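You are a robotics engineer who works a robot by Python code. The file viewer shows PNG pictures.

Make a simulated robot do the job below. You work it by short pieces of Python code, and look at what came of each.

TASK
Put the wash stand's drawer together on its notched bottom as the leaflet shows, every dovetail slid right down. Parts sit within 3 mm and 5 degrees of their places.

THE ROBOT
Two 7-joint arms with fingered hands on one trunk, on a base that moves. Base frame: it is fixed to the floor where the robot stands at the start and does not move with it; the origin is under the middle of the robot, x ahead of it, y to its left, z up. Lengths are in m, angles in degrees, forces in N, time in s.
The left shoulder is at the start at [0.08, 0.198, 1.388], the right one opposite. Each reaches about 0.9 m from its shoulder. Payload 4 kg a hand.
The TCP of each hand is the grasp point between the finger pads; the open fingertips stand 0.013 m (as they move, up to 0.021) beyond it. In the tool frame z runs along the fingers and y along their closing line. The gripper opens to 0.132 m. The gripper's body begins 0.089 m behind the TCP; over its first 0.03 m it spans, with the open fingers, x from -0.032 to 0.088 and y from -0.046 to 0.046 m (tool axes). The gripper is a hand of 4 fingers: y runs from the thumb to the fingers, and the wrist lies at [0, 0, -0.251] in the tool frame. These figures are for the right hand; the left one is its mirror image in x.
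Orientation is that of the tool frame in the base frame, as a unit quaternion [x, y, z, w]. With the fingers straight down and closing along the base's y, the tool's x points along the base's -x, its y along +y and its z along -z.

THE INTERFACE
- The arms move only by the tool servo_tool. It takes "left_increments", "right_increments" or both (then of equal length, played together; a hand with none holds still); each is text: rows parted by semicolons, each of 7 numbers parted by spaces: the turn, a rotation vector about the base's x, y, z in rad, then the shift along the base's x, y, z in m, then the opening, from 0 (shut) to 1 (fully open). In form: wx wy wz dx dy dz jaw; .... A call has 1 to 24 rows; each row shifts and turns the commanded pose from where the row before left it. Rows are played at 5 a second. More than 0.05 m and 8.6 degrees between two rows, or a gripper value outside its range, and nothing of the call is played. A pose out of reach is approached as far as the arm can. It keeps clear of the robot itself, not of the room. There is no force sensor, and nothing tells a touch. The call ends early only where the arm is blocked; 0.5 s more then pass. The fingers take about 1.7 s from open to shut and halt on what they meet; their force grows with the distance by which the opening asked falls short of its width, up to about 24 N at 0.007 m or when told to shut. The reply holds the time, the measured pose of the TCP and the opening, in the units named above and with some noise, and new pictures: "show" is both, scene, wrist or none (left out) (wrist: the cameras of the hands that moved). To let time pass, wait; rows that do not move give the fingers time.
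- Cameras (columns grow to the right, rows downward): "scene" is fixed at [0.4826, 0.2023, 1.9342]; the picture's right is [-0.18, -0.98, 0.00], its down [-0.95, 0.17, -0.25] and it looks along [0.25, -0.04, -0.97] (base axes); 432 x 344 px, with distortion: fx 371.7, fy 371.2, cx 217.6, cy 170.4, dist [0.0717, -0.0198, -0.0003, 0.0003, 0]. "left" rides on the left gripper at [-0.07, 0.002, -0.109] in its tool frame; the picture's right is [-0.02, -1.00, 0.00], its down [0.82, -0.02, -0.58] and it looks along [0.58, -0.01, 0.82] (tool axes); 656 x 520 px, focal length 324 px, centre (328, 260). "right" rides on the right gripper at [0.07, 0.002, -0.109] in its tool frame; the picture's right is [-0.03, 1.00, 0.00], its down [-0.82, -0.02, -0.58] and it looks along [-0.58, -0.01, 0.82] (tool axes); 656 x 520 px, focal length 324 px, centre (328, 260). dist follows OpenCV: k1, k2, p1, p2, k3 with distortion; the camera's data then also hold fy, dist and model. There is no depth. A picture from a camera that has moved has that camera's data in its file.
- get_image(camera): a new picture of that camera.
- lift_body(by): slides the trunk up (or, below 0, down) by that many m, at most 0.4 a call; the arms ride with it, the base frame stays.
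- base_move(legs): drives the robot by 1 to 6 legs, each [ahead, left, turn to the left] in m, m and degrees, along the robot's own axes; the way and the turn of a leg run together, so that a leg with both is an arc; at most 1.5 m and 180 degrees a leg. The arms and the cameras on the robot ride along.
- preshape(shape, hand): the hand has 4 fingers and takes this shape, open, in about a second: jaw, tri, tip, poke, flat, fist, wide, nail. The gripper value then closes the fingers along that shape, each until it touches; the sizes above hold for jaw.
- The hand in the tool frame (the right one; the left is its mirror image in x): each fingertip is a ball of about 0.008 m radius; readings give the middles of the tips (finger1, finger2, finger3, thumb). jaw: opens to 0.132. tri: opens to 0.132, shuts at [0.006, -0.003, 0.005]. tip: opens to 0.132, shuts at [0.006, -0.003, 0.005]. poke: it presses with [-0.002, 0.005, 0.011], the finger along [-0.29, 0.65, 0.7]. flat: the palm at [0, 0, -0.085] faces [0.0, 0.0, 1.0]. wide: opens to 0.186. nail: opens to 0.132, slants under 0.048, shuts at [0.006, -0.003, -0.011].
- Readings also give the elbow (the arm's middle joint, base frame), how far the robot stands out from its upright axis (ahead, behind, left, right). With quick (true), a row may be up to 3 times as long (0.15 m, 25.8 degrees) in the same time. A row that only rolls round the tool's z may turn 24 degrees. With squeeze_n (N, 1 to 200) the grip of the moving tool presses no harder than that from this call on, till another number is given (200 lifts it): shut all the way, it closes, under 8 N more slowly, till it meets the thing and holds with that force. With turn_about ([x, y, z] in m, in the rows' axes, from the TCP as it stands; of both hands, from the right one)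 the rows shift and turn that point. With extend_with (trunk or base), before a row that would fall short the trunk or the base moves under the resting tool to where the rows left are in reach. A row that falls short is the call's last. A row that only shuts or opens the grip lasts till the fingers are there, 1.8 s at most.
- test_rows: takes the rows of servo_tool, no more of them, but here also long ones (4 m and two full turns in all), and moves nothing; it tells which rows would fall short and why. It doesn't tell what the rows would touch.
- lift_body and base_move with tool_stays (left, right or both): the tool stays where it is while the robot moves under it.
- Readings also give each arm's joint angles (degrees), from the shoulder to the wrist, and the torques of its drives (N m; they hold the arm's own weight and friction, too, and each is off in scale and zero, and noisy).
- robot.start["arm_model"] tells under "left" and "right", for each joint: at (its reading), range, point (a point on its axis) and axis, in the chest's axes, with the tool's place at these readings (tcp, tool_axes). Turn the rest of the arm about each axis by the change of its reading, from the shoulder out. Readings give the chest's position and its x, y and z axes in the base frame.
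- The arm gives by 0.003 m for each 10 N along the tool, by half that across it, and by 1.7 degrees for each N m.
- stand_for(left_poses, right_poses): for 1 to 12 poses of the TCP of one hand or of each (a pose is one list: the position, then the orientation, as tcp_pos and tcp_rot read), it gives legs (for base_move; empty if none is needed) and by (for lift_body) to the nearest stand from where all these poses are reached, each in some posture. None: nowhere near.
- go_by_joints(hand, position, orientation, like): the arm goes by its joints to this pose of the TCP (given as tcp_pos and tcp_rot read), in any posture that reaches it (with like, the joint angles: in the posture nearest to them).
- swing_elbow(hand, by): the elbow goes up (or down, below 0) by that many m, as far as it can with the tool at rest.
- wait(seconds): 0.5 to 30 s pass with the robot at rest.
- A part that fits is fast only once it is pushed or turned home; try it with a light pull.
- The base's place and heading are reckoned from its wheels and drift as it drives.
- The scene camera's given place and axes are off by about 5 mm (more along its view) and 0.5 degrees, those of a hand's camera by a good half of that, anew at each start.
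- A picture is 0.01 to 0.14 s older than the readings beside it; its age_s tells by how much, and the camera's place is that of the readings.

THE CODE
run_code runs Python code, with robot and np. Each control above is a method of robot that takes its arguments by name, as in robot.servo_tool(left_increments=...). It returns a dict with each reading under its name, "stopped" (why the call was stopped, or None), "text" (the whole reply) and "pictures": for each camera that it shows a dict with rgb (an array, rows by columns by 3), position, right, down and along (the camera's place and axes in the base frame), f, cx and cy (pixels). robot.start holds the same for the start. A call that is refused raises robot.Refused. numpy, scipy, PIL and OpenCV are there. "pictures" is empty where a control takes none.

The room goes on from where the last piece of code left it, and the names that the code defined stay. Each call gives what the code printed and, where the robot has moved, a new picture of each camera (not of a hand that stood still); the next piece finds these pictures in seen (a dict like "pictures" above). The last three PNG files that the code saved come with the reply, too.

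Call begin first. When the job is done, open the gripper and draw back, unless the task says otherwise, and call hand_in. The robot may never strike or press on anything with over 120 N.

Request:
begin()

```text
The code runs in /workdir/runs/start0.
t: 0.0
left_tcp_pos: [0.4464, 0.2844, 1.023]
left_tcp_rot: [0.0, 1.0, 0.001, 0.001]
left_width: 0.132
left_shape: jaw
left_fingertips: [[-0.0181, 0.074, 0.0052], [0.0181, 0.0737, 0.0047], [0.0174, -0.0733, 0.0056], [-0.0176, -0.0731, 0.0052]]
left_joint angles: [13.2, -28.8, 87.7, 54.8, 62.1, -150.4, 138.8]
left_joint torques: [-0.17, 8.89, 10.98, 6.29, 0.13, 0.09, 0.05]
left_elbow: [0.1599, 0.2163, 1.1837]
right_tcp_pos: [0.3786, -0.0912, 1.0484]
right_tcp_rot: [0.0, 1.0, 0.0, 0.001]
right_width: 0.132
right_shape: jaw
right_fingertips: [[0.0186, 0.0735, 0.0051], [-0.0184, 0.0746, 0.0049], [-0.0186, -0.074, 0.0044], [0.0177, -0.0747, 0.0051]]
right_joint angles: [-19.6, -46.5, 95.1, 69.6, 105.8, 163.9, 35.5]
right_joint torques: [-1.02, 5.39, 15.83, 5.58, -0.04, -0.13, 0.09]
right_elbow: [0.1094, -0.1894, 1.1876]
trunk travel left (down, up): [-0.797, 0.043]
robot x, y, heading: [0.0012, 0.0013, 0.1]
stands out: [0.542, 0.275, 0.368, 0.309]
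chest position: [0.003, -0.0001, 1.3883]
chest axes: [[1.0, 0.0, -0.0014], [0.0, 1.0, -0.0003], [0.0014, 0.0003, 1.0]]
at 0 s; pictures: scene, right, left
```

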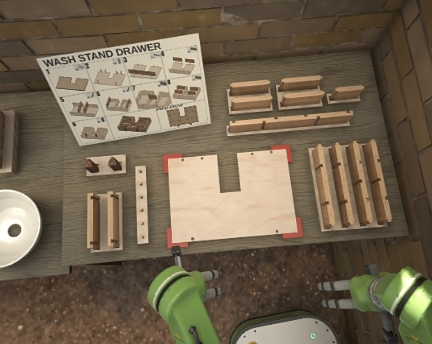

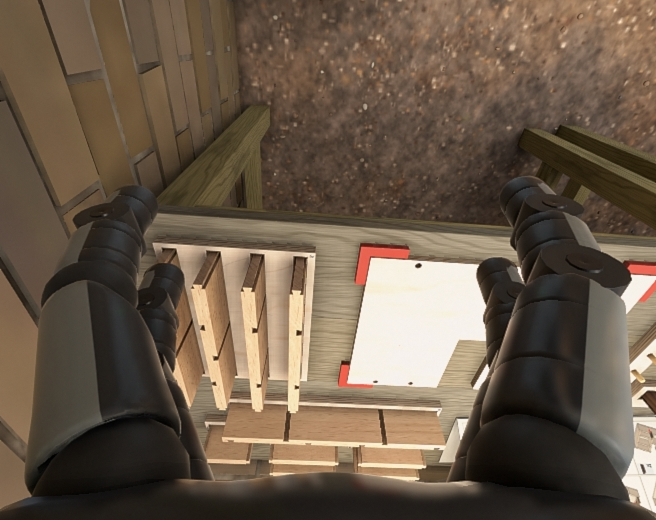

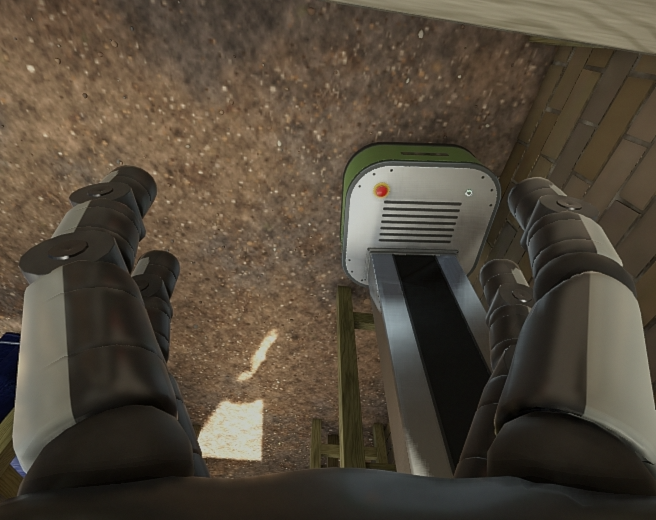

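```python
import json, cv2
from PIL import Image
s=robot.start
print(s.keys())
print(s['arm_model'])
for k,p in s['pictures'].items():
    print(k,{a:(b if a!='rgb' else b.shape) for a,b in p.items()})
im=s['pictures']['scene']['rgb']
Image.fromarray(im).resize((1728,1376),Image.LANCZOS).save('scene4.png')
import os; print(os.listdir('.'))
```

```text
dict_keys(['stopped', 'text', 't', 'left_tcp_pos', 'left_tcp_rot', 'left_width', 'left_shape', 'left_fingertips', 'left_joint angles', 'left_joint torques', 'left_elbow', 'right_tcp_pos', 'right_tcp_rot', 'right_width', 'right_shape', 'right_fingertips', 'right_joint angles', 'right_joint torques', 'right_elbow', 'trunk travel left (down, up)', 'robot x, y, heading', 'stands out', 'chest position', 'chest axes', 'pictures', 'arm_model'])
{'left': {'at': [13.25, -28.76, 87.75, 54.79, 62.07, -150.36, 138.82], 'range': [[-107.0, 107.0], [-66.0, 124.0], [-26.0, 95.0], [2.0, 147.0], [-164.0, 164.0], [-164.0, 164.0], [-172.0, 172.0]], 'point': [[0.078, 0.197, 0.1004], [0.0781, 0.1971, 0.0003], [-0.0003, 0.1786, -0.147], [0.1579, 0.2158, -0.2024], [0.259, 0.2397, -0.1959], [0.4437, 0.2831, -0.1119], [0.4439, 0.2832, -0.1819]], 'axis': [[-0.0014, -0.0003, 1.0], [0.2292, -0.9734, 0.0], [0.2292, -0.9734, 0.0], [0.2292, -0.9734, 0.0], [-0.8901, -0.2095, -0.4046], [-0.6536, -0.5706, 0.4972], [-0.0031, -0.0016, 1.0]], 'slides': [False, False, False, False, False, False, False], 'tcp': [0.4445, 0.2835, -0.3633], 'tool_axes': [[-1.0, 0.0006, -0.0031], [0.0006, 1.0, 0.0016], [0.0031, 0.0016, -1.0]]}, 'right': {'at': [-19.65, -46.5, 95.15, 69.62, 105.8, 163.88, 35.46], 'range': [[-107.0, 107.0], [-66.0, 124.0], [-26.0, 95.0], [2.0, 147.0], [-164.0, 164.0], [-164.0, 164.0], [-172.0, 172.0]], 'point': [[0.078, -0.198, 0.1002], [0.0781, -0.198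, 0.0002], [-0.0365, -0.2389, -0.1156], [0.1048, -0.1885, -0.1993], [0.2018, -0.1539, -0.1847], [0.3738, -0.0924, -0.0861], [0.3742, -0.0923, -0.1561]], 'axis': [[0.0014, 0.0003, -1.0], [0.3362, -0.9418, 0.0001], [0.3362, -0.9418, 0.0001], [0.3362, -0.9418, 0.0001], [0.8288, 0.296, 0.4748], [0.7079, 0.5031, -0.4958], [0.005, 0.0015, -1.0]], 'slides': [False, False, False, False, False, False, False], 'tcp': [0.3751, -0.0921, -0.3375], 'tool_axes': [[-1.0, 0.0, -0.005], [0.0, 1.0, 0.0015], [0.005, 0.0015, -1.0]]}}
scene {'position': array([0.4826, 0.2023, 1.9342]), 'right': array([-0.178, -0.984,  0.   ]), 'down': array([-0.9523,  0.1722, -0.2518]), 'along': array([ 0.2478, -0.0448, -0.9678]), 'f': 371.7, 'cx': 217.6, 'cy': 170.4, 'fy': 371.2, 'dist': array([ 0.0717, -0.0198, -0.0003,  0.0003,  0.    ]), 'model': 'radial', 'age_s': 0.02, 'rgb': (344, 432, 3)}
right {'position': array([ 0.307 , -0.0899,  1.1594]), 'right': array([2.460e-02, 9.997e-01, 5.000e-04]), 'down': array([ 0.8147, -0.0204,  0.5795]), 'along': array([ 0.5793, -0.0138, -0.815 ]), 'f': 323.5, 'cx': 328.0, 'cy': 260.0, 'age_s': 0.029, 'rgb': (520, 656, 3)}
left {'position': array([0.5142, 0.2862, 1.1299]), 'right': array([ 2.520e-02, -9.997e-01, -1.000e-04]), 'down': array([-0.8166, -0.0206,  0.5769]), 'along': array([-0.5767, -0.0144, -0.8168]), 'f': 323.5, 'cx': 328.0, 'cy': 260.0, 'age_s': 0.021, 'rgb': (520, 656, 3)}
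['now.json', '.link', '.new', 'scene4.png', '.mark', '.shown', 'printed.txt', 'pics']
at 0 s; pictures: scene4.png
```

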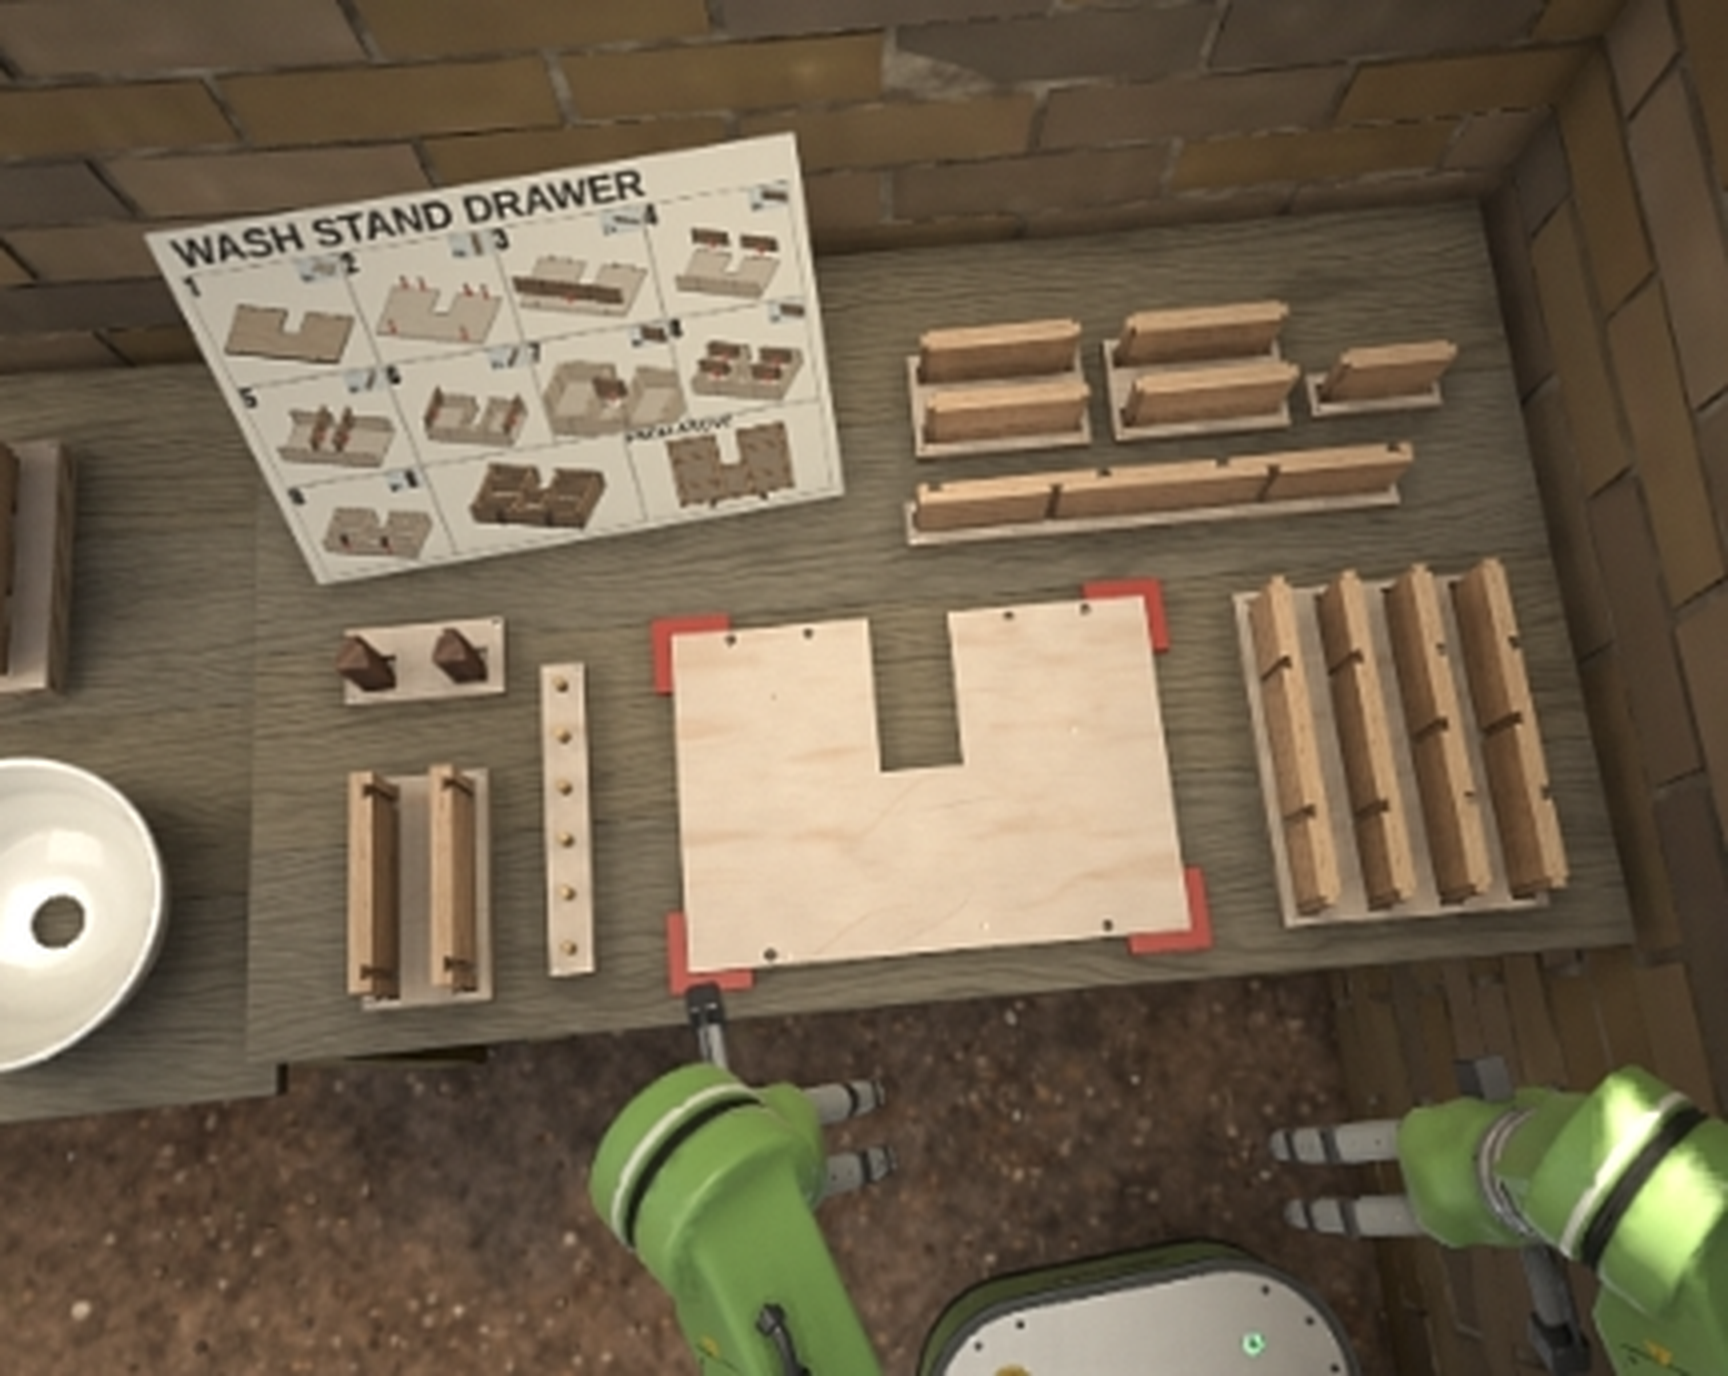

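```python
lib = r'''
import numpy as np, cv2, json, pickle
from PIL import Image
from scipy.spatial.transform import Rotation as Rot
from scipy.optimize import least_squares
np.set_printoptions(precision=4, suppress=True, linewidth=160)
def camR(p):
    return np.array([p['right'],p['down'],p['along']],float).T
def ray(p,u,v):
    fx=p['f']; fy=p.get('fy',fx)
    if 'dist' in p and p['dist'] is not None:
        K=np.array([[fx,0,p['cx']],[0,fy,p['cy']],[0,0,1]])
        x,y=cv2.undistortPoints(np.array([[[u,v]]],float),K,np.array(p['dist'],float))[0,0]
    else:
        x,y=(u-p['cx'])/fx,(v-p['cy'])/fy
    d=camR(p)@np.array([x,y,1.]); return np.array(p['position'],float),d/np.linalg.norm(d)
def onz(p,u,v,z):
    o,d=ray(p,u,v); return o+d*(z-o[2])/d[2]
def onplane(p,u,v,pt,n):
    o,d=ray(p,u,v); return o+d*np.dot(np.array(pt)-o,n)/np.dot(d,n)
def proj(p,X):
    X=np.atleast_2d(np.array(X,float))
    c=(X-np.array(p['position']))@camR(p)
    x=c[:,0]/c[:,2]; y=c[:,1]/c[:,2]
    if 'dist' in p and p['dist'] is not None:
        k1,k2,p1,p2,k3=p['dist']; r2=x*x+y*y; g=1+k1*r2+k2*r2*r2+k3*r2**3
        x,y=x*g+2*p1*x*y+p2*(r2+2*x*x), y*g+p1*(r2+2*y*y)+2*p2*x*y
    return np.stack([p['f']*x+p['cx'],p.get('fy',p['f'])*y+p['cy']],1)
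def tri(obs):
    A=np.zeros((3,3)); b=np.zeros(3); rs=[]
    for p,u,v in obs:
        o,d=ray(p,u,v); M=np.eye(3)-np.outer(d,d); A+=M; b+=M@o; rs.append((o,M))
    X=np.linalg.solve(A,b)
    return X,[round(float(np.linalg.norm(M@(X-o))),4) for o,M in rs]
def crop(p,box,k,name,grid=0):
    im=p['rgb'] if isinstance(p,dict) else p
    x0,y0,x1,y1=[int(b) for b in box]
    x0=max(x0,0);y0=max(y0,0);x1=min(x1,im.shape[1]);y1=min(y1,im.shape[0])
    c=cv2.resize(np.ascontiguousarray(im[y0:y1,x0:x1]),None,fx=k,fy=k,interpolation=cv2.INTER_CUBIC)
    if grid:
        for x in range((x0//grid+1)*grid,x1,grid):
            X=int((x-x0+.5)*k); cv2.line(c,(X,0),(X,10),(0,255,255),1); cv2.putText(c,str(x),(X-12,22),0,0.4,(0,255,255),1)
        for y in range((y0//grid+1)*grid,y1,grid):
            Y=int((y-y0+.5)*k); cv2.line(c,(0,Y),(10,Y),(0,255,255),1); cv2.putText(c,str(y),(12,Y+4),0,0.4,(0,255,255),1)
    if name: Image.fromarray(c).save(name)
    return c
'''
open('/workdir/lib.py','w').write(lib) if os.access('/workdir',os.W_OK) else None
exec(lib)
S=s['pictures']['scene']; Rr=s['pictures']['right']
for a,b in [((1190,928),(370,259)),((1143,596),(347,383)),((1107,926),(418,266)),((1085,608),(375,382)),((1211,947),(360,244)),((1287,924),(315,248))]:
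    print(tri([(S,a[0]/4-.5,a[1]/4-.5),(Rr,*b)]))
for n,a in dict(leafTL=(146,234),leafTR=(793,132),leafBL=(320,584),leafBR=(843,493),tabNR=(1632,942),tabFR=(1480,200),tabNL=(248,1062),bNL=(690,970),bFL=(671,635),bNR=(1190,928),bFR=(1143,596)).items():
    print(n,onz(S,a[0]/4-.5,a[1]/4-.5,0.8))
```

```text
(array([ 0.5413, -0.0438,  0.8303]), [0.0009, 0.0009])
(array([ 0.7969, -0.0687,  0.8319]), [0.0008, 0.0008])
(array([0.5526, 0.0163, 0.8324]), [0.0015, 0.0015])
(array([ 0.7952, -0.0218,  0.8322]), [0.0002, 0.0002])
(array([ 0.5252, -0.0569,  0.8212]), [0.0018, 0.0018])
(array([ 0.5317, -0.1146,  0.8191]), [0.0033, 0.0033])
leafTL [1.2642 0.6788 0.8   ]
leafTR [1.27   0.1296 0.8   ]
leafBL [0.9317 0.5672 0.8   ]
leafBR [0.9353 0.1448 0.8   ]
tabNR [ 0.4779 -0.3685  0.8   ]
tabFR [ 1.0974 -0.4303  0.8   ]
tabNL [0.5732 0.6484 0.8   ]
bNL [0.5791 0.3235 0.8   ]
bFL [0.8407 0.3    0.8   ]
bNR [ 0.5433 -0.0514  0.8   ]
bFR [ 0.8057 -0.0756  0.8   ]
at 0 s; pictures: none, as the robot has not moved
```

```python
lib2 = r'''
ST={'r':robot.start}
def upd(r):
    ST['r']=r; return r
def Rd(yaw,tilt=0,roll=0):
    # fingers down, turned by yaw about z; tilt about tool y, roll about tool x
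    return Rot.from_euler('z',yaw,degrees=True)*Rot.from_quat([0,1,0,0])*Rot.from_euler('y',tilt,degrees=True)*Rot.from_euler('x',roll,degrees=True)
def pose(h,r=None):
    r=r or ST['r']; return np.array(r[h+'_tcp_pos'],float),Rot.from_quat(r[h+'_tcp_rot'])
CMD={}
JAW={'left':1.0,'right':1.0}
def sync(h):
    CMD[h]=pose(h)
def mkrows(p0,R0,p1,R1,j0,j1,step=0.03,astep=7.0,n=None):
    dv=(R1*R0.inv()).as_rotvec(); dp=np.array(p1)-p0
    if n is None: n=max(1,int(np.ceil(np.linalg.norm(dp)/step-1e-9)),int(np.ceil(np.degrees(np.linalg.norm(dv))/astep-1e-9)))
    return [list(dv/n)+list(dp/n)+[j1] for i in range(n)]
def txt(rows): return '; '.join(' '.join('%.6f'%x for x in r) for r in rows)
def brief(h,r=None):
    r=r or ST['r']; p,R=pose(h,r)
    return '%s t=%.1f p=%s w=%.4f q=%s el=%s stop=%s'%(h,r['t'],p,r[h+'_width'],r[h+'_joint angles'],r[h+'_elbow'],r['stopped'])
def play(h,rows,**kw):
    for i in range(0,len(rows),24):
        r=upd(robot.servo_tool(**{h+'_increments':txt(rows[i:i+24])},**kw))
        if r['stopped']:
            print('STOPPED',r['stopped']); print(r['text'][:400]); sync(h); return r,False
    return r,True
def move(h,p=None,R=None,jaw=None,step=0.03,astep=7.0,n=None,d=None,**kw):
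    p0,R0=CMD[h]
    p1=p0.copy() if p is None else np.array(p,float)
    if d is not None: p1=p1+np.array(d,float)
    R1=R0 if R is None else R
    if jaw is not None: JAW[h]=jaw
    r,ok=play(h,mkrows(p0,R0,p1,R1,0,JAW[h],step,astep,n),**kw)
    if ok: CMD[h]=(p1,R1)
    return ok
def err(h):
    p,R=pose(h); p1,R1=CMD[h]
    return np.round((p-p1)*1000,1),np.round(np.degrees((R*R1.inv()).as_rotvec()),2)
def img(c):
    r=robot.get_image(camera=c); return r['pictures'][c]
sync('left'); sync('right')
'''
exec(lib2)
def P(p,R): return [float(x) for x in list(p)+list(R.as_quat())]
L=[P([0.6,0.41,0.85],Rd(175)),P([0.83,0.4,0.85],Rd(175)),P([0.83,0.55,0.87],Rd(175)),P([0.65,0.56,0.87],Rd(175)),P([0.82,0.2,0.85],Rd(175)),P([0.58,0.25,0.85],Rd(175))]
Rt=[P([0.65,-0.3,0.88],Rd(-5)),P([1.0,0.0,0.88],Rd(85)),P([0.96,-0.3,0.88],Rd(85)),P([0.56,0.12,0.88],Rd(85)),P([0.68,0.12,0.88],Rd(-5))]
print(robot.stand_for(left_poses=L,right_poses=Rt)['text'])
for a in [(1130,1250),(1350,1350),(920,1370)]: print(onz(S,a[0]/4,a[1]/4,0.25))
```

```text
legs: [[0.525, 0.15, 0.0]]
by: 0.0
[ 0.2556 -0.0344  0.25  ]
[ 0.1249 -0.2348  0.25  ]
[0.1816 0.2048 0.25  ]
at 0 s; pictures: scene
```

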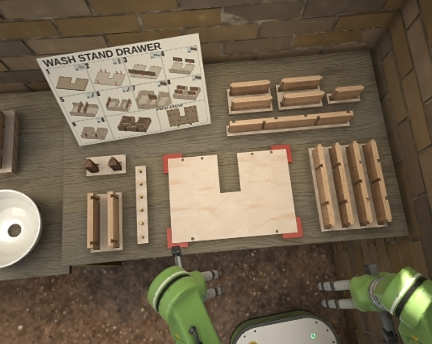

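```python
lib3=r'''
AM=robot.start['arm_model']
def fk(h,q,allj=False):
    m=AM[h]; Rm=np.eye(3); t=np.zeros(3); pts=[]
    for i in range(7):
        a=np.array(m['axis'][i]); a=a/np.linalg.norm(a); c=np.array(m['point'][i])
        pts.append(Rm@c+t)
        Ri=Rot.from_rotvec(a*np.radians(q[i]-m['at'][i])).as_matrix()
        t=t+Rm@(c-Ri@c); Rm=Rm@Ri
    p=Rm@np.array(m['tcp'])+t; Rt=Rm@np.array(m['tool_axes']).T
    return (p,Rt,pts) if allj else (p,Rt)
def ik(h,p,R,base=(0,0,0),cz=1.388,q0=None):
    Rb=Rot.from_euler('z',base[2],degrees=True)
    pl=Rb.inv().apply(np.array(p)-np.array([base[0],base[1],cz])); Rl=(Rb.inv()*R)
    rg=np.array(AM[h]['range'])
    if q0 is None: q0=AM[h]['at']
    q0=np.clip(q0,rg[:,0]+1e-3,rg[:,1]-1e-3)
    def f(q):
        a,b=fk(h,q)
        return np.r_[(a-pl)*1000,np.degrees((Rot.from_matrix(b)*Rl.inv()).as_rotvec())*5,(q-q0)*0.003]
    s=least_squares(f,q0,bounds=(rg[:,0],rg[:,1]))
    return s.x,float(np.linalg.norm(s.fun[:6]))
'''
exec(lib3)
Lp=s['pictures']['left']
for a in [(370,250),(445,250),(420,150),(345,200),(497,200)]: print(onz(Lp,*a,0.27))
print(fk('left',AM['left']['at'],True))
ok=move('left',R=Rd(0,-40),d=[0.03,0,0.03]); print(brief('left'),err('left'))
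```

```text
[-0.0506  0.1383  0.27  ]
[-0.0445 -0.1005  0.27  ]
[0.2664 0.0386 0.27  ]
[0.1196 0.2275 0.27  ]
[ 0.1306 -0.2097  0.27  ]
(array([ 0.4445,  0.2835, -0.3633]), array([[-1.    ,  0.0006,  0.0031],
       [ 0.0006,  1.    ,  0.0016],
       [-0.0031,  0.0016, -1.    ]]), [array([0.078 , 0.197 , 0.1004]), array([0.0781, 0.1971, 0.0003]), array([-0.0003,  0.1786, -0.147 ]), array([ 0.1579,  0.2158, -0.2024]), array([ 0.259 ,  0.2397, -0.1959]), array([ 0.4437,  0.2831, -0.1119]), array([ 0.4439,  0.2832, -0.1819])])
left t=1.7 p=[0.4761 0.2847 1.0541] w=0.1320 q=[20.4, -42.2, 60.7, 104.3, 45.1, -102.7, 105.0] el=[0.0549, 0.1911, 1.1104] stop=None (array([-0.3,  0.3,  1.1]), array([-0.22,  0.12, -0.08]))
at 2 s; pictures: scene, left
```

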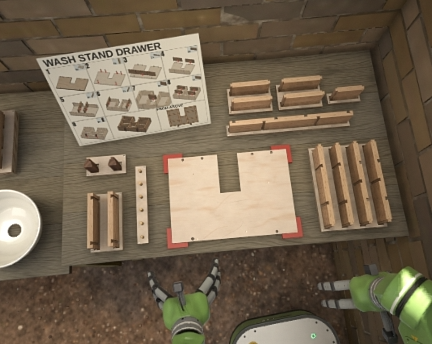

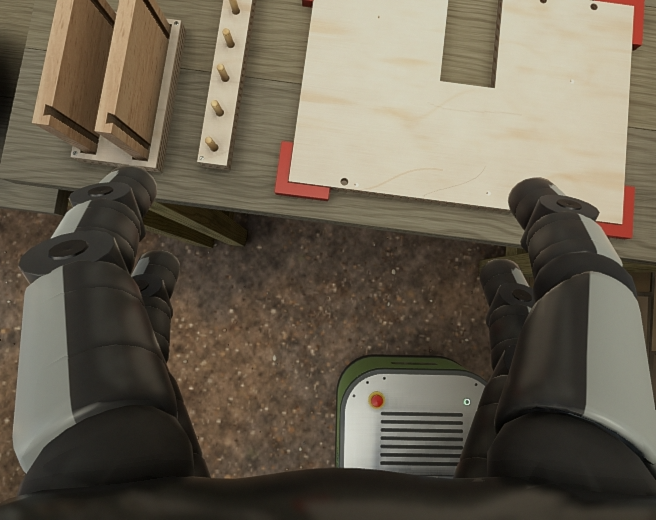

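```python
ims=[img('scene') for i in range(8)]
S=dict(ims[0]); S['rgb']=np.mean([i['rgb'] for i in ims],0).astype(np.uint8)
L0=seen['left']
crop(S,(20,20,230,160),7,'leaf_scene.png')
QL=[13.25,-28.76,87.75,54.79,62.07,-150.36,-41]
QR=AM['right']['at']
tests={'left':[([0.6,0.41,0.85],175),([0.83,0.4,0.85],175),([0.83,0.55,0.87],175),([0.65,0.56,0.87],175),([0.82,0.2,0.85],175),([0.58,0.25,0.85],175),([0.56,0.02,0.85],175),([0.8,-0.02,0.85],175),([0.99,0.05,0.88],85),([0.58,0.25,0.98],175)],
'right':[([0.65,-0.3,0.88],-5),([1.0,0.03,0.88],85),([0.96,-0.3,0.88],85),([0.56,0.12,0.88],85),([0.68,0.12,0.88],-5),([0.7,0.3,0.88],-5),([0.7,0.3,1.0],-5),([0.56,0.12,1.0],85),([0.82,0.23,0.88],85),([0.65,-0.13,1.0],-5)]}
for base,cz in [((0.3,0.1,-5.5),1.3),((0.36,0.1,-5.5),1.3),((0.36,0.1,-5.5),1.388)]:
    print(base,cz)
    for h in tests:
        for p,y in tests[h]:
            q,e=ik(h,p,Rd(y),base,cz,QL if h=='left' else QR); print('  ',h,p,y,np.round(q),round(e,1))
```

```text
(0.3, 0.1, -5.5) 1.3
   left [0.6, 0.41, 0.85] 175 [  36.  -54.   66.   95.   52. -137.  -74.] 0.0
   left [0.83, 0.4, 0.85] 175 [  20.   -6.   61.   48.   47. -130.  -63.] 0.0
   left [0.83, 0.55, 0.87] 175 [  37.   12.   50.   41.   46. -129.  -80.] 0.0
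   left [0.65, 0.56, 0.87] 175 [  52.  -24.   67.   67.   56. -143.  -86.] 0.0
   left [0.82, 0.2, 0.85] 175 [  -6.  -11.   67.   47.   46. -129.  -37.] 0.0
   left [0.58, 0.25, 0.85] 175 [  -6.  -66.   66.  104.   47. -131.  -36.] 0.0
   left [0.56, 0.02, 0.85] 175 [ -53.  -47.   85.   64.   45. -127.    9.] 0.0
   left [0.8, -0.02, 0.85] 175 [ -32.   12.   53.   33.   41. -121.  -16.] 0.0
   left [0.99, 0.05, 0.88] 85 [ -16.   75.  -12.   19.   29.  -96. -134.] 11.2
   left [0.58, 0.25, 0.98] 175 [  -6.  -66.   72.  117.   74. -164.   -9.] 37.0
   right [0.65, -0.3, 0.88] -5 [ 28. -35.  80.  63. 127. 139.   8.] 0.0
   right [1.0, 0.03, 0.88] 85 [-17.  75. -12.  19. 152.  95. -12.] 22.5
   right [0.96, -0.3, 0.88] 85 [ 13.  75. -12.  19. 150.  97. -43.] 5.5
   right [0.56, 0.12, 0.88] 85 [-54. -49.  83.  73. 128. 138.   1.] 0.0
   right [0.68, 0.12, 0.88] -5 [-40. -17.  63.  67. 120. 147.  70.] 0.0
   right [0.7, 0.3, 0.88] -5 [-55.  21.  40.  43. 132. 131.  97.] 0.0
   right [0.7, 0.3, 1.0] -5 [-55.  25.  50.  43. 106. 164.  71.] 0.0
   right [0.56, 0.12, 1.0] 85 [-54. -53.  95.  80. 106. 164. -21.] 28.8
   right [0.82, 0.23, 0.88] 85 [-41.  34.  34.  29. 139. 120.   0.] 0.0
   right [0.65, -0.13, 1.0] -5 [ -1. -56.  95.  83. 106. 164.  16.] 28.9
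(0.36, 0.1, -5.5) 1.3
   left [0.6, 0.41, 0.85] 175 [  46.  -61.   59.  108.   51. -135.  -85.] 0.0
   left [0.83, 0.4, 0.85] 175 [  22.  -22.   68.   58.   49. -133.  -62.] 0.0
   left [0.83, 0.55, 0.87] 175 [  41.   -3.   59.   49.   50. -135.  -80.] 0.0
   left [0.65, 0.56, 0.87] 175 [  60.  -32.   67.   77.   59. -146.  -91.] 0.0
   left [0.82, 0.2, 0.85] 175 [  -8.  -28.   74.   57.   48. -131.  -34.] 0.0
   left [0.58, 0.25, 0.85] 175 [ -12.  -66.   46.  124.   48. -131.  -30.] 0.0
   left [0.56, 0.02, 0.85] 175 [ -64.  -54.   86.   70.   45. -126.   19.] 0.0
   left [0.8, -0.02, 0.85] 175 [ -36.   -3.   65.   39.   44. -125.   -9.] 0.0
   left [0.99, 0.05, 0.88] 85 [ -19.   41.   25.   30.   40. -118. -121.] 0.0
   left [0.58, 0.25, 0.98] 175 [ -12.  -66.   47.  143.   74. -164.   -3.] 40.9
   right [0.65, -0.3, 0.88] -5 [ 35. -48.  83.  73. 127. 138.   2.] 0.0
   right [1.0, 0.03, 0.88] 85 [-19.  46.  22.  24. 143. 113. -19.] 0.0
   right [0.96, -0.3, 0.88] 85 [ 14.  36.  34.  25. 141. 117. -54.] 0.0
   right [0.56, 0.12, 0.88] 85 [-63. -56.  81.  84. 127. 139.  10.] 0.0
   right [0.68, 0.12, 0.88] -5 [-46. -28.  65.  77. 117. 152.  72.] 0.0
   right [0.7, 0.3, 0.88] -5 [-61.  10.  46.  51. 128. 138.  98.] 0.0
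   right [0.7, 0.3, 1.0] -5 [-61.  12.  67.  39. 106. 164.  76.] 0.0
   right [0.56, 0.12, 1.0] 85 [-63. -64.  95.  91. 106. 164. -11.] 27.2
   right [0.82, 0.23, 0.88] 85 [-45.  17.  50.  36. 135. 127.  -0.] 0.0
   right [0.65, -0.13, 1.0] -5 [  1. -66.  95.  92. 106. 164.  14.] 33.4
(0.36, 0.1, -5.5) 1.388
   left [0.6, 0.41, 0.85] 175 [  46.  -60.   57.   94.   36. -110. -100.] 0.0
   left [0.83, 0.4, 0.85] 175 [  22.  -18.   57.   53.   37. -114.  -74.] 0.0
   left [0.83, 0.55, 0.87] 175 [  41.   -0.   49.   45.   38. -115.  -92.] 0.0
   left [0.65, 0.56, 0.87] 175 [  60.  -31.   59.   70.   42. -122. -108.] 0.0
   left [0.82, 0.2, 0.85] 175 [  -8.  -23.   62.   53.   37. -113.  -44.] 0.0
   left [0.58, 0.25, 0.85] 175 [ -12.  -66.   47.  107.   34. -106.  -44.] 0.0
   left [0.56, 0.02, 0.85] 175 [ -64.  -47.   72.   64.   35. -110.    9.] 0.0
   left [0.8, -0.02, 0.85] 175 [ -36.    1.   51.   37.   34. -108.  -19.] 0.0
   left [0.99, 0.05, 0.88] 85 [ -19.   51.    6.   23.   29.  -96. -132.] 0.0
   left [0.58, 0.25, 0.98] 175 [ -12.  -66.   49.  129.   60. -147.  -18.] 0.0
   right [0.65, -0.3, 0.88] -5 [ 35. -42.  69.  70. 139. 120.  14.] 0.0
   right [1.0, 0.03, 0.88] 85 [-19.  67. -12.  19. 155.  87.  -7.] 1.9
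   right [0.96, -0.3, 0.88] 85 [ 14.  44.  15.  23. 150.  98. -45.] 0.0
   right [0.56, 0.12, 0.88] 85 [-63. -50.  68.  78. 140. 119.  23.] 0.0
   right [0.68, 0.12, 0.88] -5 [-46. -28.  58.  70. 136. 125.  92.] 0.0
   right [0.7, 0.3, 0.88] -5 [-61.  12.  39.  44. 141. 116. 112.] 0.0
   right [0.7, 0.3, 1.0] -5 [-61.  11.  48.  53. 121. 147.  91.] 0.0
   right [0.56, 0.12, 1.0] 85 [-63. -59.  88.  83. 122. 146.   5.] 0.0
   right [0.82, 0.23, 0.88] 85 [-45.  20.  37.  33. 145. 109.  10.] 0.0
   right [0.65, -0.13, 1.0] -5 [  1. -62.  80.  95. 118. 151.  26.] 0.0
at 2 s; pictures: leaf_scene.png
```

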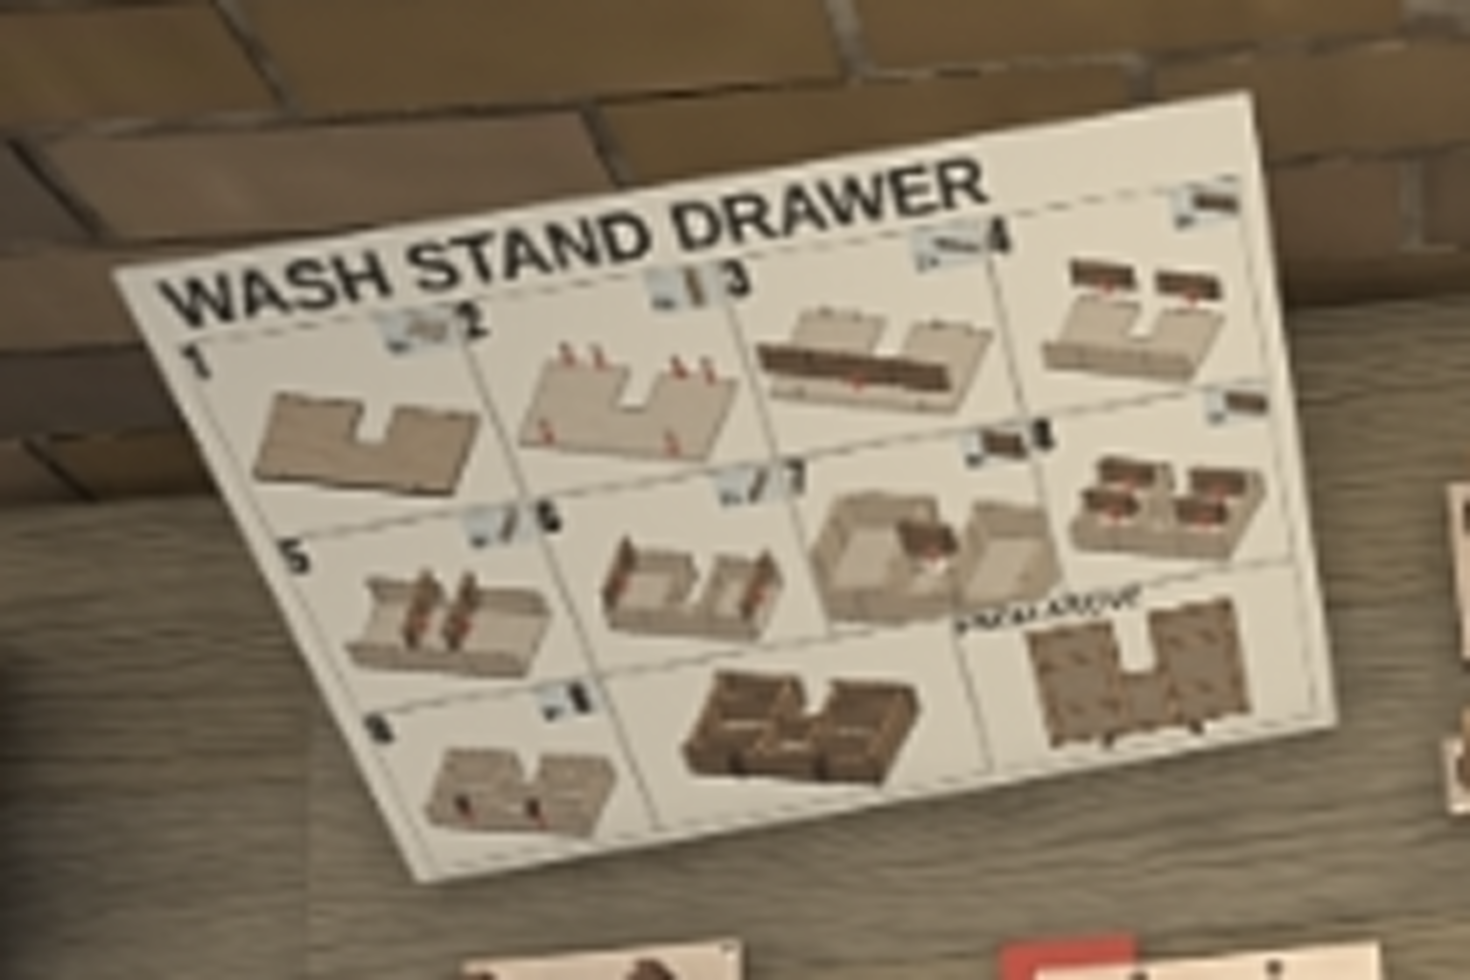

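```python
move('left',p=[0.40,0.30,1.03],R=Rd(0))
move('left',R=Rd(-90)); move('left',R=Rd(-180)); print(brief('left'),err('left'))
move('right',p=[0.38,-0.18,1.03]); print(brief('right'),err('right'))
r=upd(robot.base_move(legs=[[0.0,0.125,0],[0,0,-5.5],[0.365,0,0]])); print(r['text'])
sync('left'); sync('right')
```

```text
left t=9.9 p=[0.4001 0.2981 1.0303] w=0.1320 q=[17.4, -37.2, 86.4, 69.2, 74.9, -165.0, -32.6] el=[0.1275, 0.2122, 1.1701] stop=None (array([ 0.1, -1.9,  0.3]), array([ 0.34,  0.11, -0.23]))
right t=11.9 p=[ 0.3774 -0.1797  1.0303] w=0.1320 q=[-3.2, -50.9, 92.1, 75.5, 110.9, 158.5, 24.0] el=[0.0873, -0.1994, 1.1771] stop=None (array([-2.6,  0.3,  0.3]), array([0., 0., 0.]))
t: 15.8
left_tcp_pos: [0.7974, 0.3481, 1.0289]
left_tcp_rot: [0.999, -0.05, -0.003, -0.001]
left_width: 0.132
left_shape: jaw
left_fingertips: [[-0.0181, 0.074, 0.0052], [0.0181, 0.0737, 0.0047], [0.0174, -0.0733, 0.0056], [-0.0176, -0.0731, 0.0052]]
left_joint angles: [17.8, -37.9, 86.9, 69.4, 75.3, -165.1, -32.6]
left_joint torques: [0.41, 6.38, 10.64, 6.89, 0.14, -0.1, 0.02]
left_elbow: [0.5136, 0.2883, 1.1705]
right_tcp_pos: [0.7274, -0.1283, 1.0291]
right_tcp_rot: [0.049, 0.999, 0.0, -0.001]
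right_width: 0.132
right_shape: jaw
right_fingertips: [[0.0186, 0.0735, 0.0051], [-0.0184, 0.0746, 0.0049], [-0.0186, -0.074, 0.0044], [0.0177, -0.0747, 0.0051]]
right_joint angles: [-3.3, -51.6, 92.4, 76.1, 110.7, 158.6, 24.0]
right_joint torques: [-0.94, 3.28, 15.76, 5.85, -0.03, -0.09, 0.05]
right_elbow: [0.4352, -0.1168, 1.1752]
trunk travel left (down, up): [-0.795, 0.045]
robot x, y, heading: [0.3672, 0.0885, -5.8]
stands out: [0.464, 0.275, 0.383, 0.275]
chest position: [0.3753, 0.0893, 1.3858]
chest axes: [[0.9952, -0.0977, -0.0053], [0.0977, 0.9952, -0.0002], [0.0053, -0.0003, 1.0]]
at 16 s; pictures: scene, right, left
```

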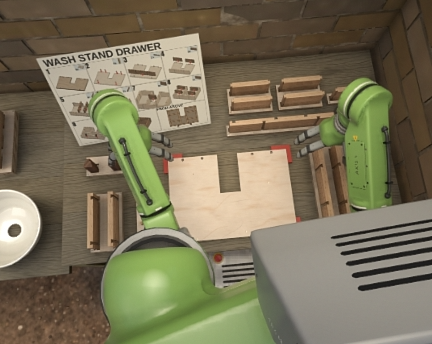

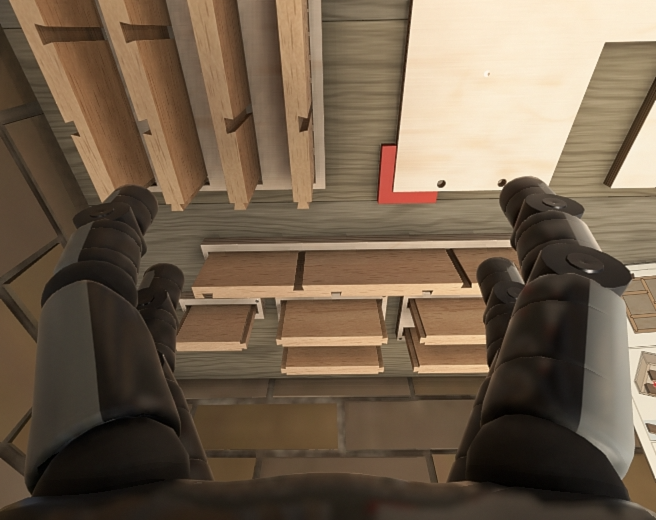

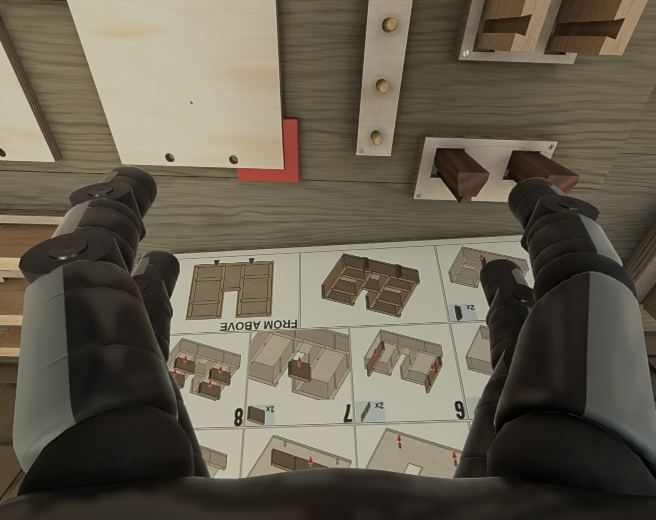

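```python
L1=seen['left']; R1=seen['right']
# crossing of lines between panels, scene crop coords (x7, origin 20,20)
def sc(u,v): return (u/7+20-.5,v/7+20-.5)
A=tri([(S,*sc(602,675)),(L1,436,326)]); B=tri([(S,*sc(662,828)),(L1,437,246)]); C=tri([(S,*sc(990,768)),(L1,300,253)]); D=tri([(S,*sc(548,500)),(L1,467,420)])
print(A,B,C,D)
CAMT={'left':np.array([-0.07,0.002,-0.109]),'right':np.array([0.07,0.002,-0.109])}
CAMA={'left':np.array([0.58,-0.01,0.815]),'right':np.array([-0.58,-0.01,0.815])}
def lookpose(h,X,R,dist):
    return np.array(X)-R.apply(CAMA[h])*dist-R.apply(CAMT[h])
```

```text
(array([0.9624, 0.4432, 0.9198]), [0.0039, 0.0039]) (array([0.9134, 0.4475, 0.8587]), [0.0037, 0.0037]) (array([0.9331, 0.3045, 0.8226]), [0.001, 0.001]) (array([1.0046, 0.4469, 0.9897]), [0.0043, 0.0043])
at 16 s; pictures: none, as the robot has not moved
```

```python
TL,TR,BL,BR=[sc(*a) for a in [(112,270),(1250,92),(418,884),(1337,722)]]
bl=onz(S,*BL,0.822); br=onz(S,*BR,0.822)
ex=(br-bl)/np.linalg.norm(br-bl); ef=np.cross([0,0,1],ex)
def f(x):
    up=x[0]*ef+x[1]*np.array([0,0,1])
    return np.r_[proj(S,bl+up)[0]-TL,proj(S,br+up)[0]-TR]
o=least_squares(f,[0.2,0.2]); print(o.x,o.fun,bl,br)
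LEAF=(bl,br-bl,o.x[0]*ef+o.x[1]*np.array([0,0,1]))
nrm=np.cross(LEAF[1],LEAF[2]); nrm/=np.linalg.norm(nrm); print(nrm)
def leafpt(a,b): return LEAF[0]+a*LEAF[1]+b*LEAF[2]
Rl=Rd(174.5,15)
p=lookpose('left',leafpt(0.5,0.6),Rl,0.27); print(p,(p-bl)@nrm)
move('left',p,Rl); print(brief('left'),err('left'))
I=img('left'); crop(I['rgb'][::-1,::-1],(0,0,656,520),2.5,'a.png')
```

```text
[0.1492 0.2573] [ 0.0206  0.1234 -0.0085 -0.1294] [0.9222 0.561  0.822 ] [0.9267 0.1451 0.822 ]
[-0.8651 -0.0095  0.5015]
[0.902  0.3641 1.0613] 0.13929905441475424
left t=17.2 p=[0.9002 0.365  1.0627] w=0.1320 q=[20.0, -18.2, 74.2, 68.7, 61.9, -142.9, -51.2] el=[0.5688, 0.3061, 1.1618] stop=None (array([-1.8,  0.9,  1.4]), array([-0.31, -0.06, -0.09]))
at 17 s; pictures: scene, left, a.png
```

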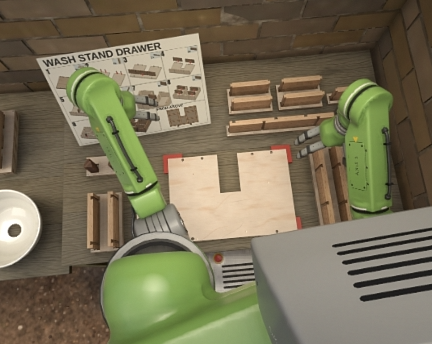

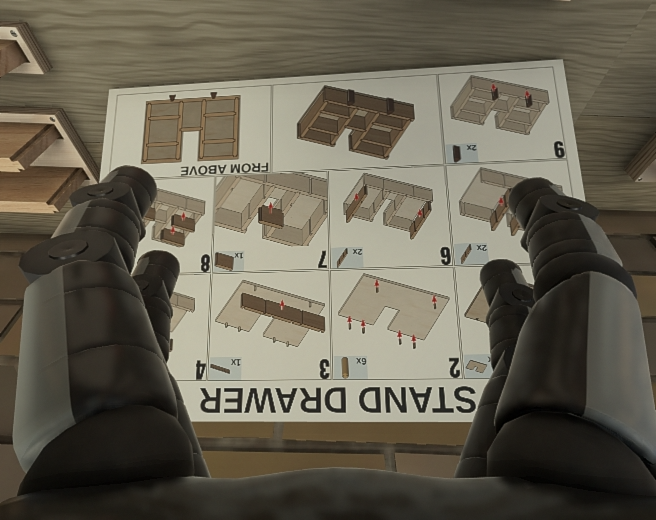

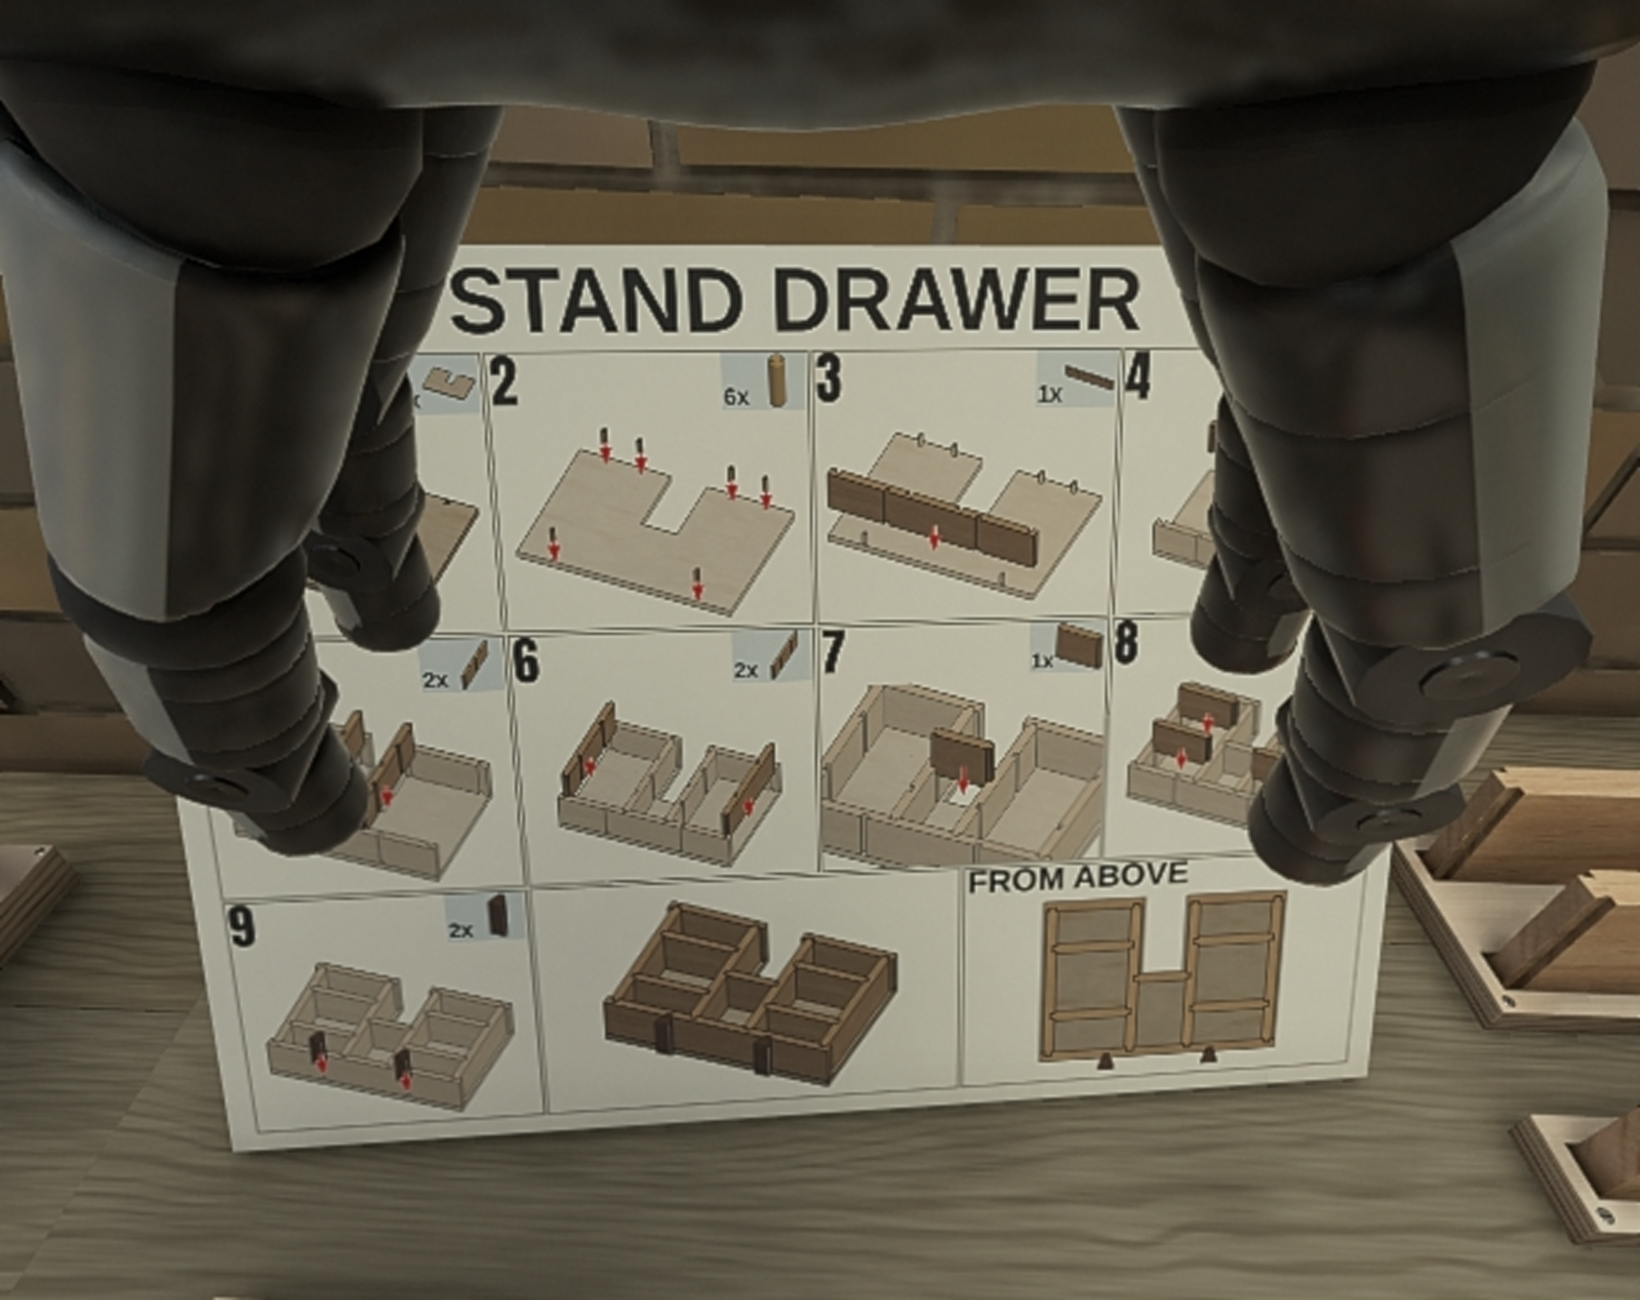

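```python
Rl=Rd(180,22)
def rect(I,a0,a1,b0,b1,k=3600):
    W=int((a1-a0)*0.416*k); H=int((b1-b0)*0.297*k)
    aa,bb=np.meshgrid(np.linspace(a0,a1,W),np.linspace(b1,b0,H))
    X=LEAF[0]+aa.reshape(-1,1)*LEAF[1]+bb.reshape(-1,1)*LEAF[2]
    uv=proj(I,X).astype(np.float32).reshape(H,W,2)
    return cv2.remap(I['rgb'],uv[...,0],uv[...,1],cv2.INTER_CUBIC)
LV=[]
for i,(a,b) in enumerate([(0.2,0.6),(0.78,0.62),(0.72,0.3)]):
    p=lookpose('left',leafpt(a,b),Rl,0.205); print(p,(p-bl)@nrm)
    move('left',p,Rl); print(brief('left'))
    I=img('left'); LV.append(I); crop(I['rgb'][::-1,::-1],(100,50,556,500),3,'a%d.png'%i)
```

```text
[0.9455 0.4788 1.0119] 0.0758614838005364
left t=18.8 p=[0.9419 0.4778 1.0145] w=0.1320 q=[33.5, -3.6, 54.0, 67.1, 51.8, -120.6, -73.4] el=[0.5939, 0.3425, 1.1408] stop=None
[0.9511 0.2375 1.0171] 0.07586148380053646
left t=21.7 p=[0.9495 0.2384 1.0213] w=0.1320 q=[-0.1, -14.6, 61.6, 72.3, 38.8, -119.9, -44.0] el=[0.5709, 0.2667, 1.1343] stop=None
[0.9031 0.262  0.9347] 0.07586148380053634
left t=23.0 p=[0.8985 0.2613 0.9386] w=0.1320 q=[3.0, -25.8, 53.8, 81.6, 32.6, -105.7, -54.1] el=[0.5035, 0.2763, 1.1051] stop=None
at 23 s; pictures: scene, left, a0.png, a1.png, a2.png
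```

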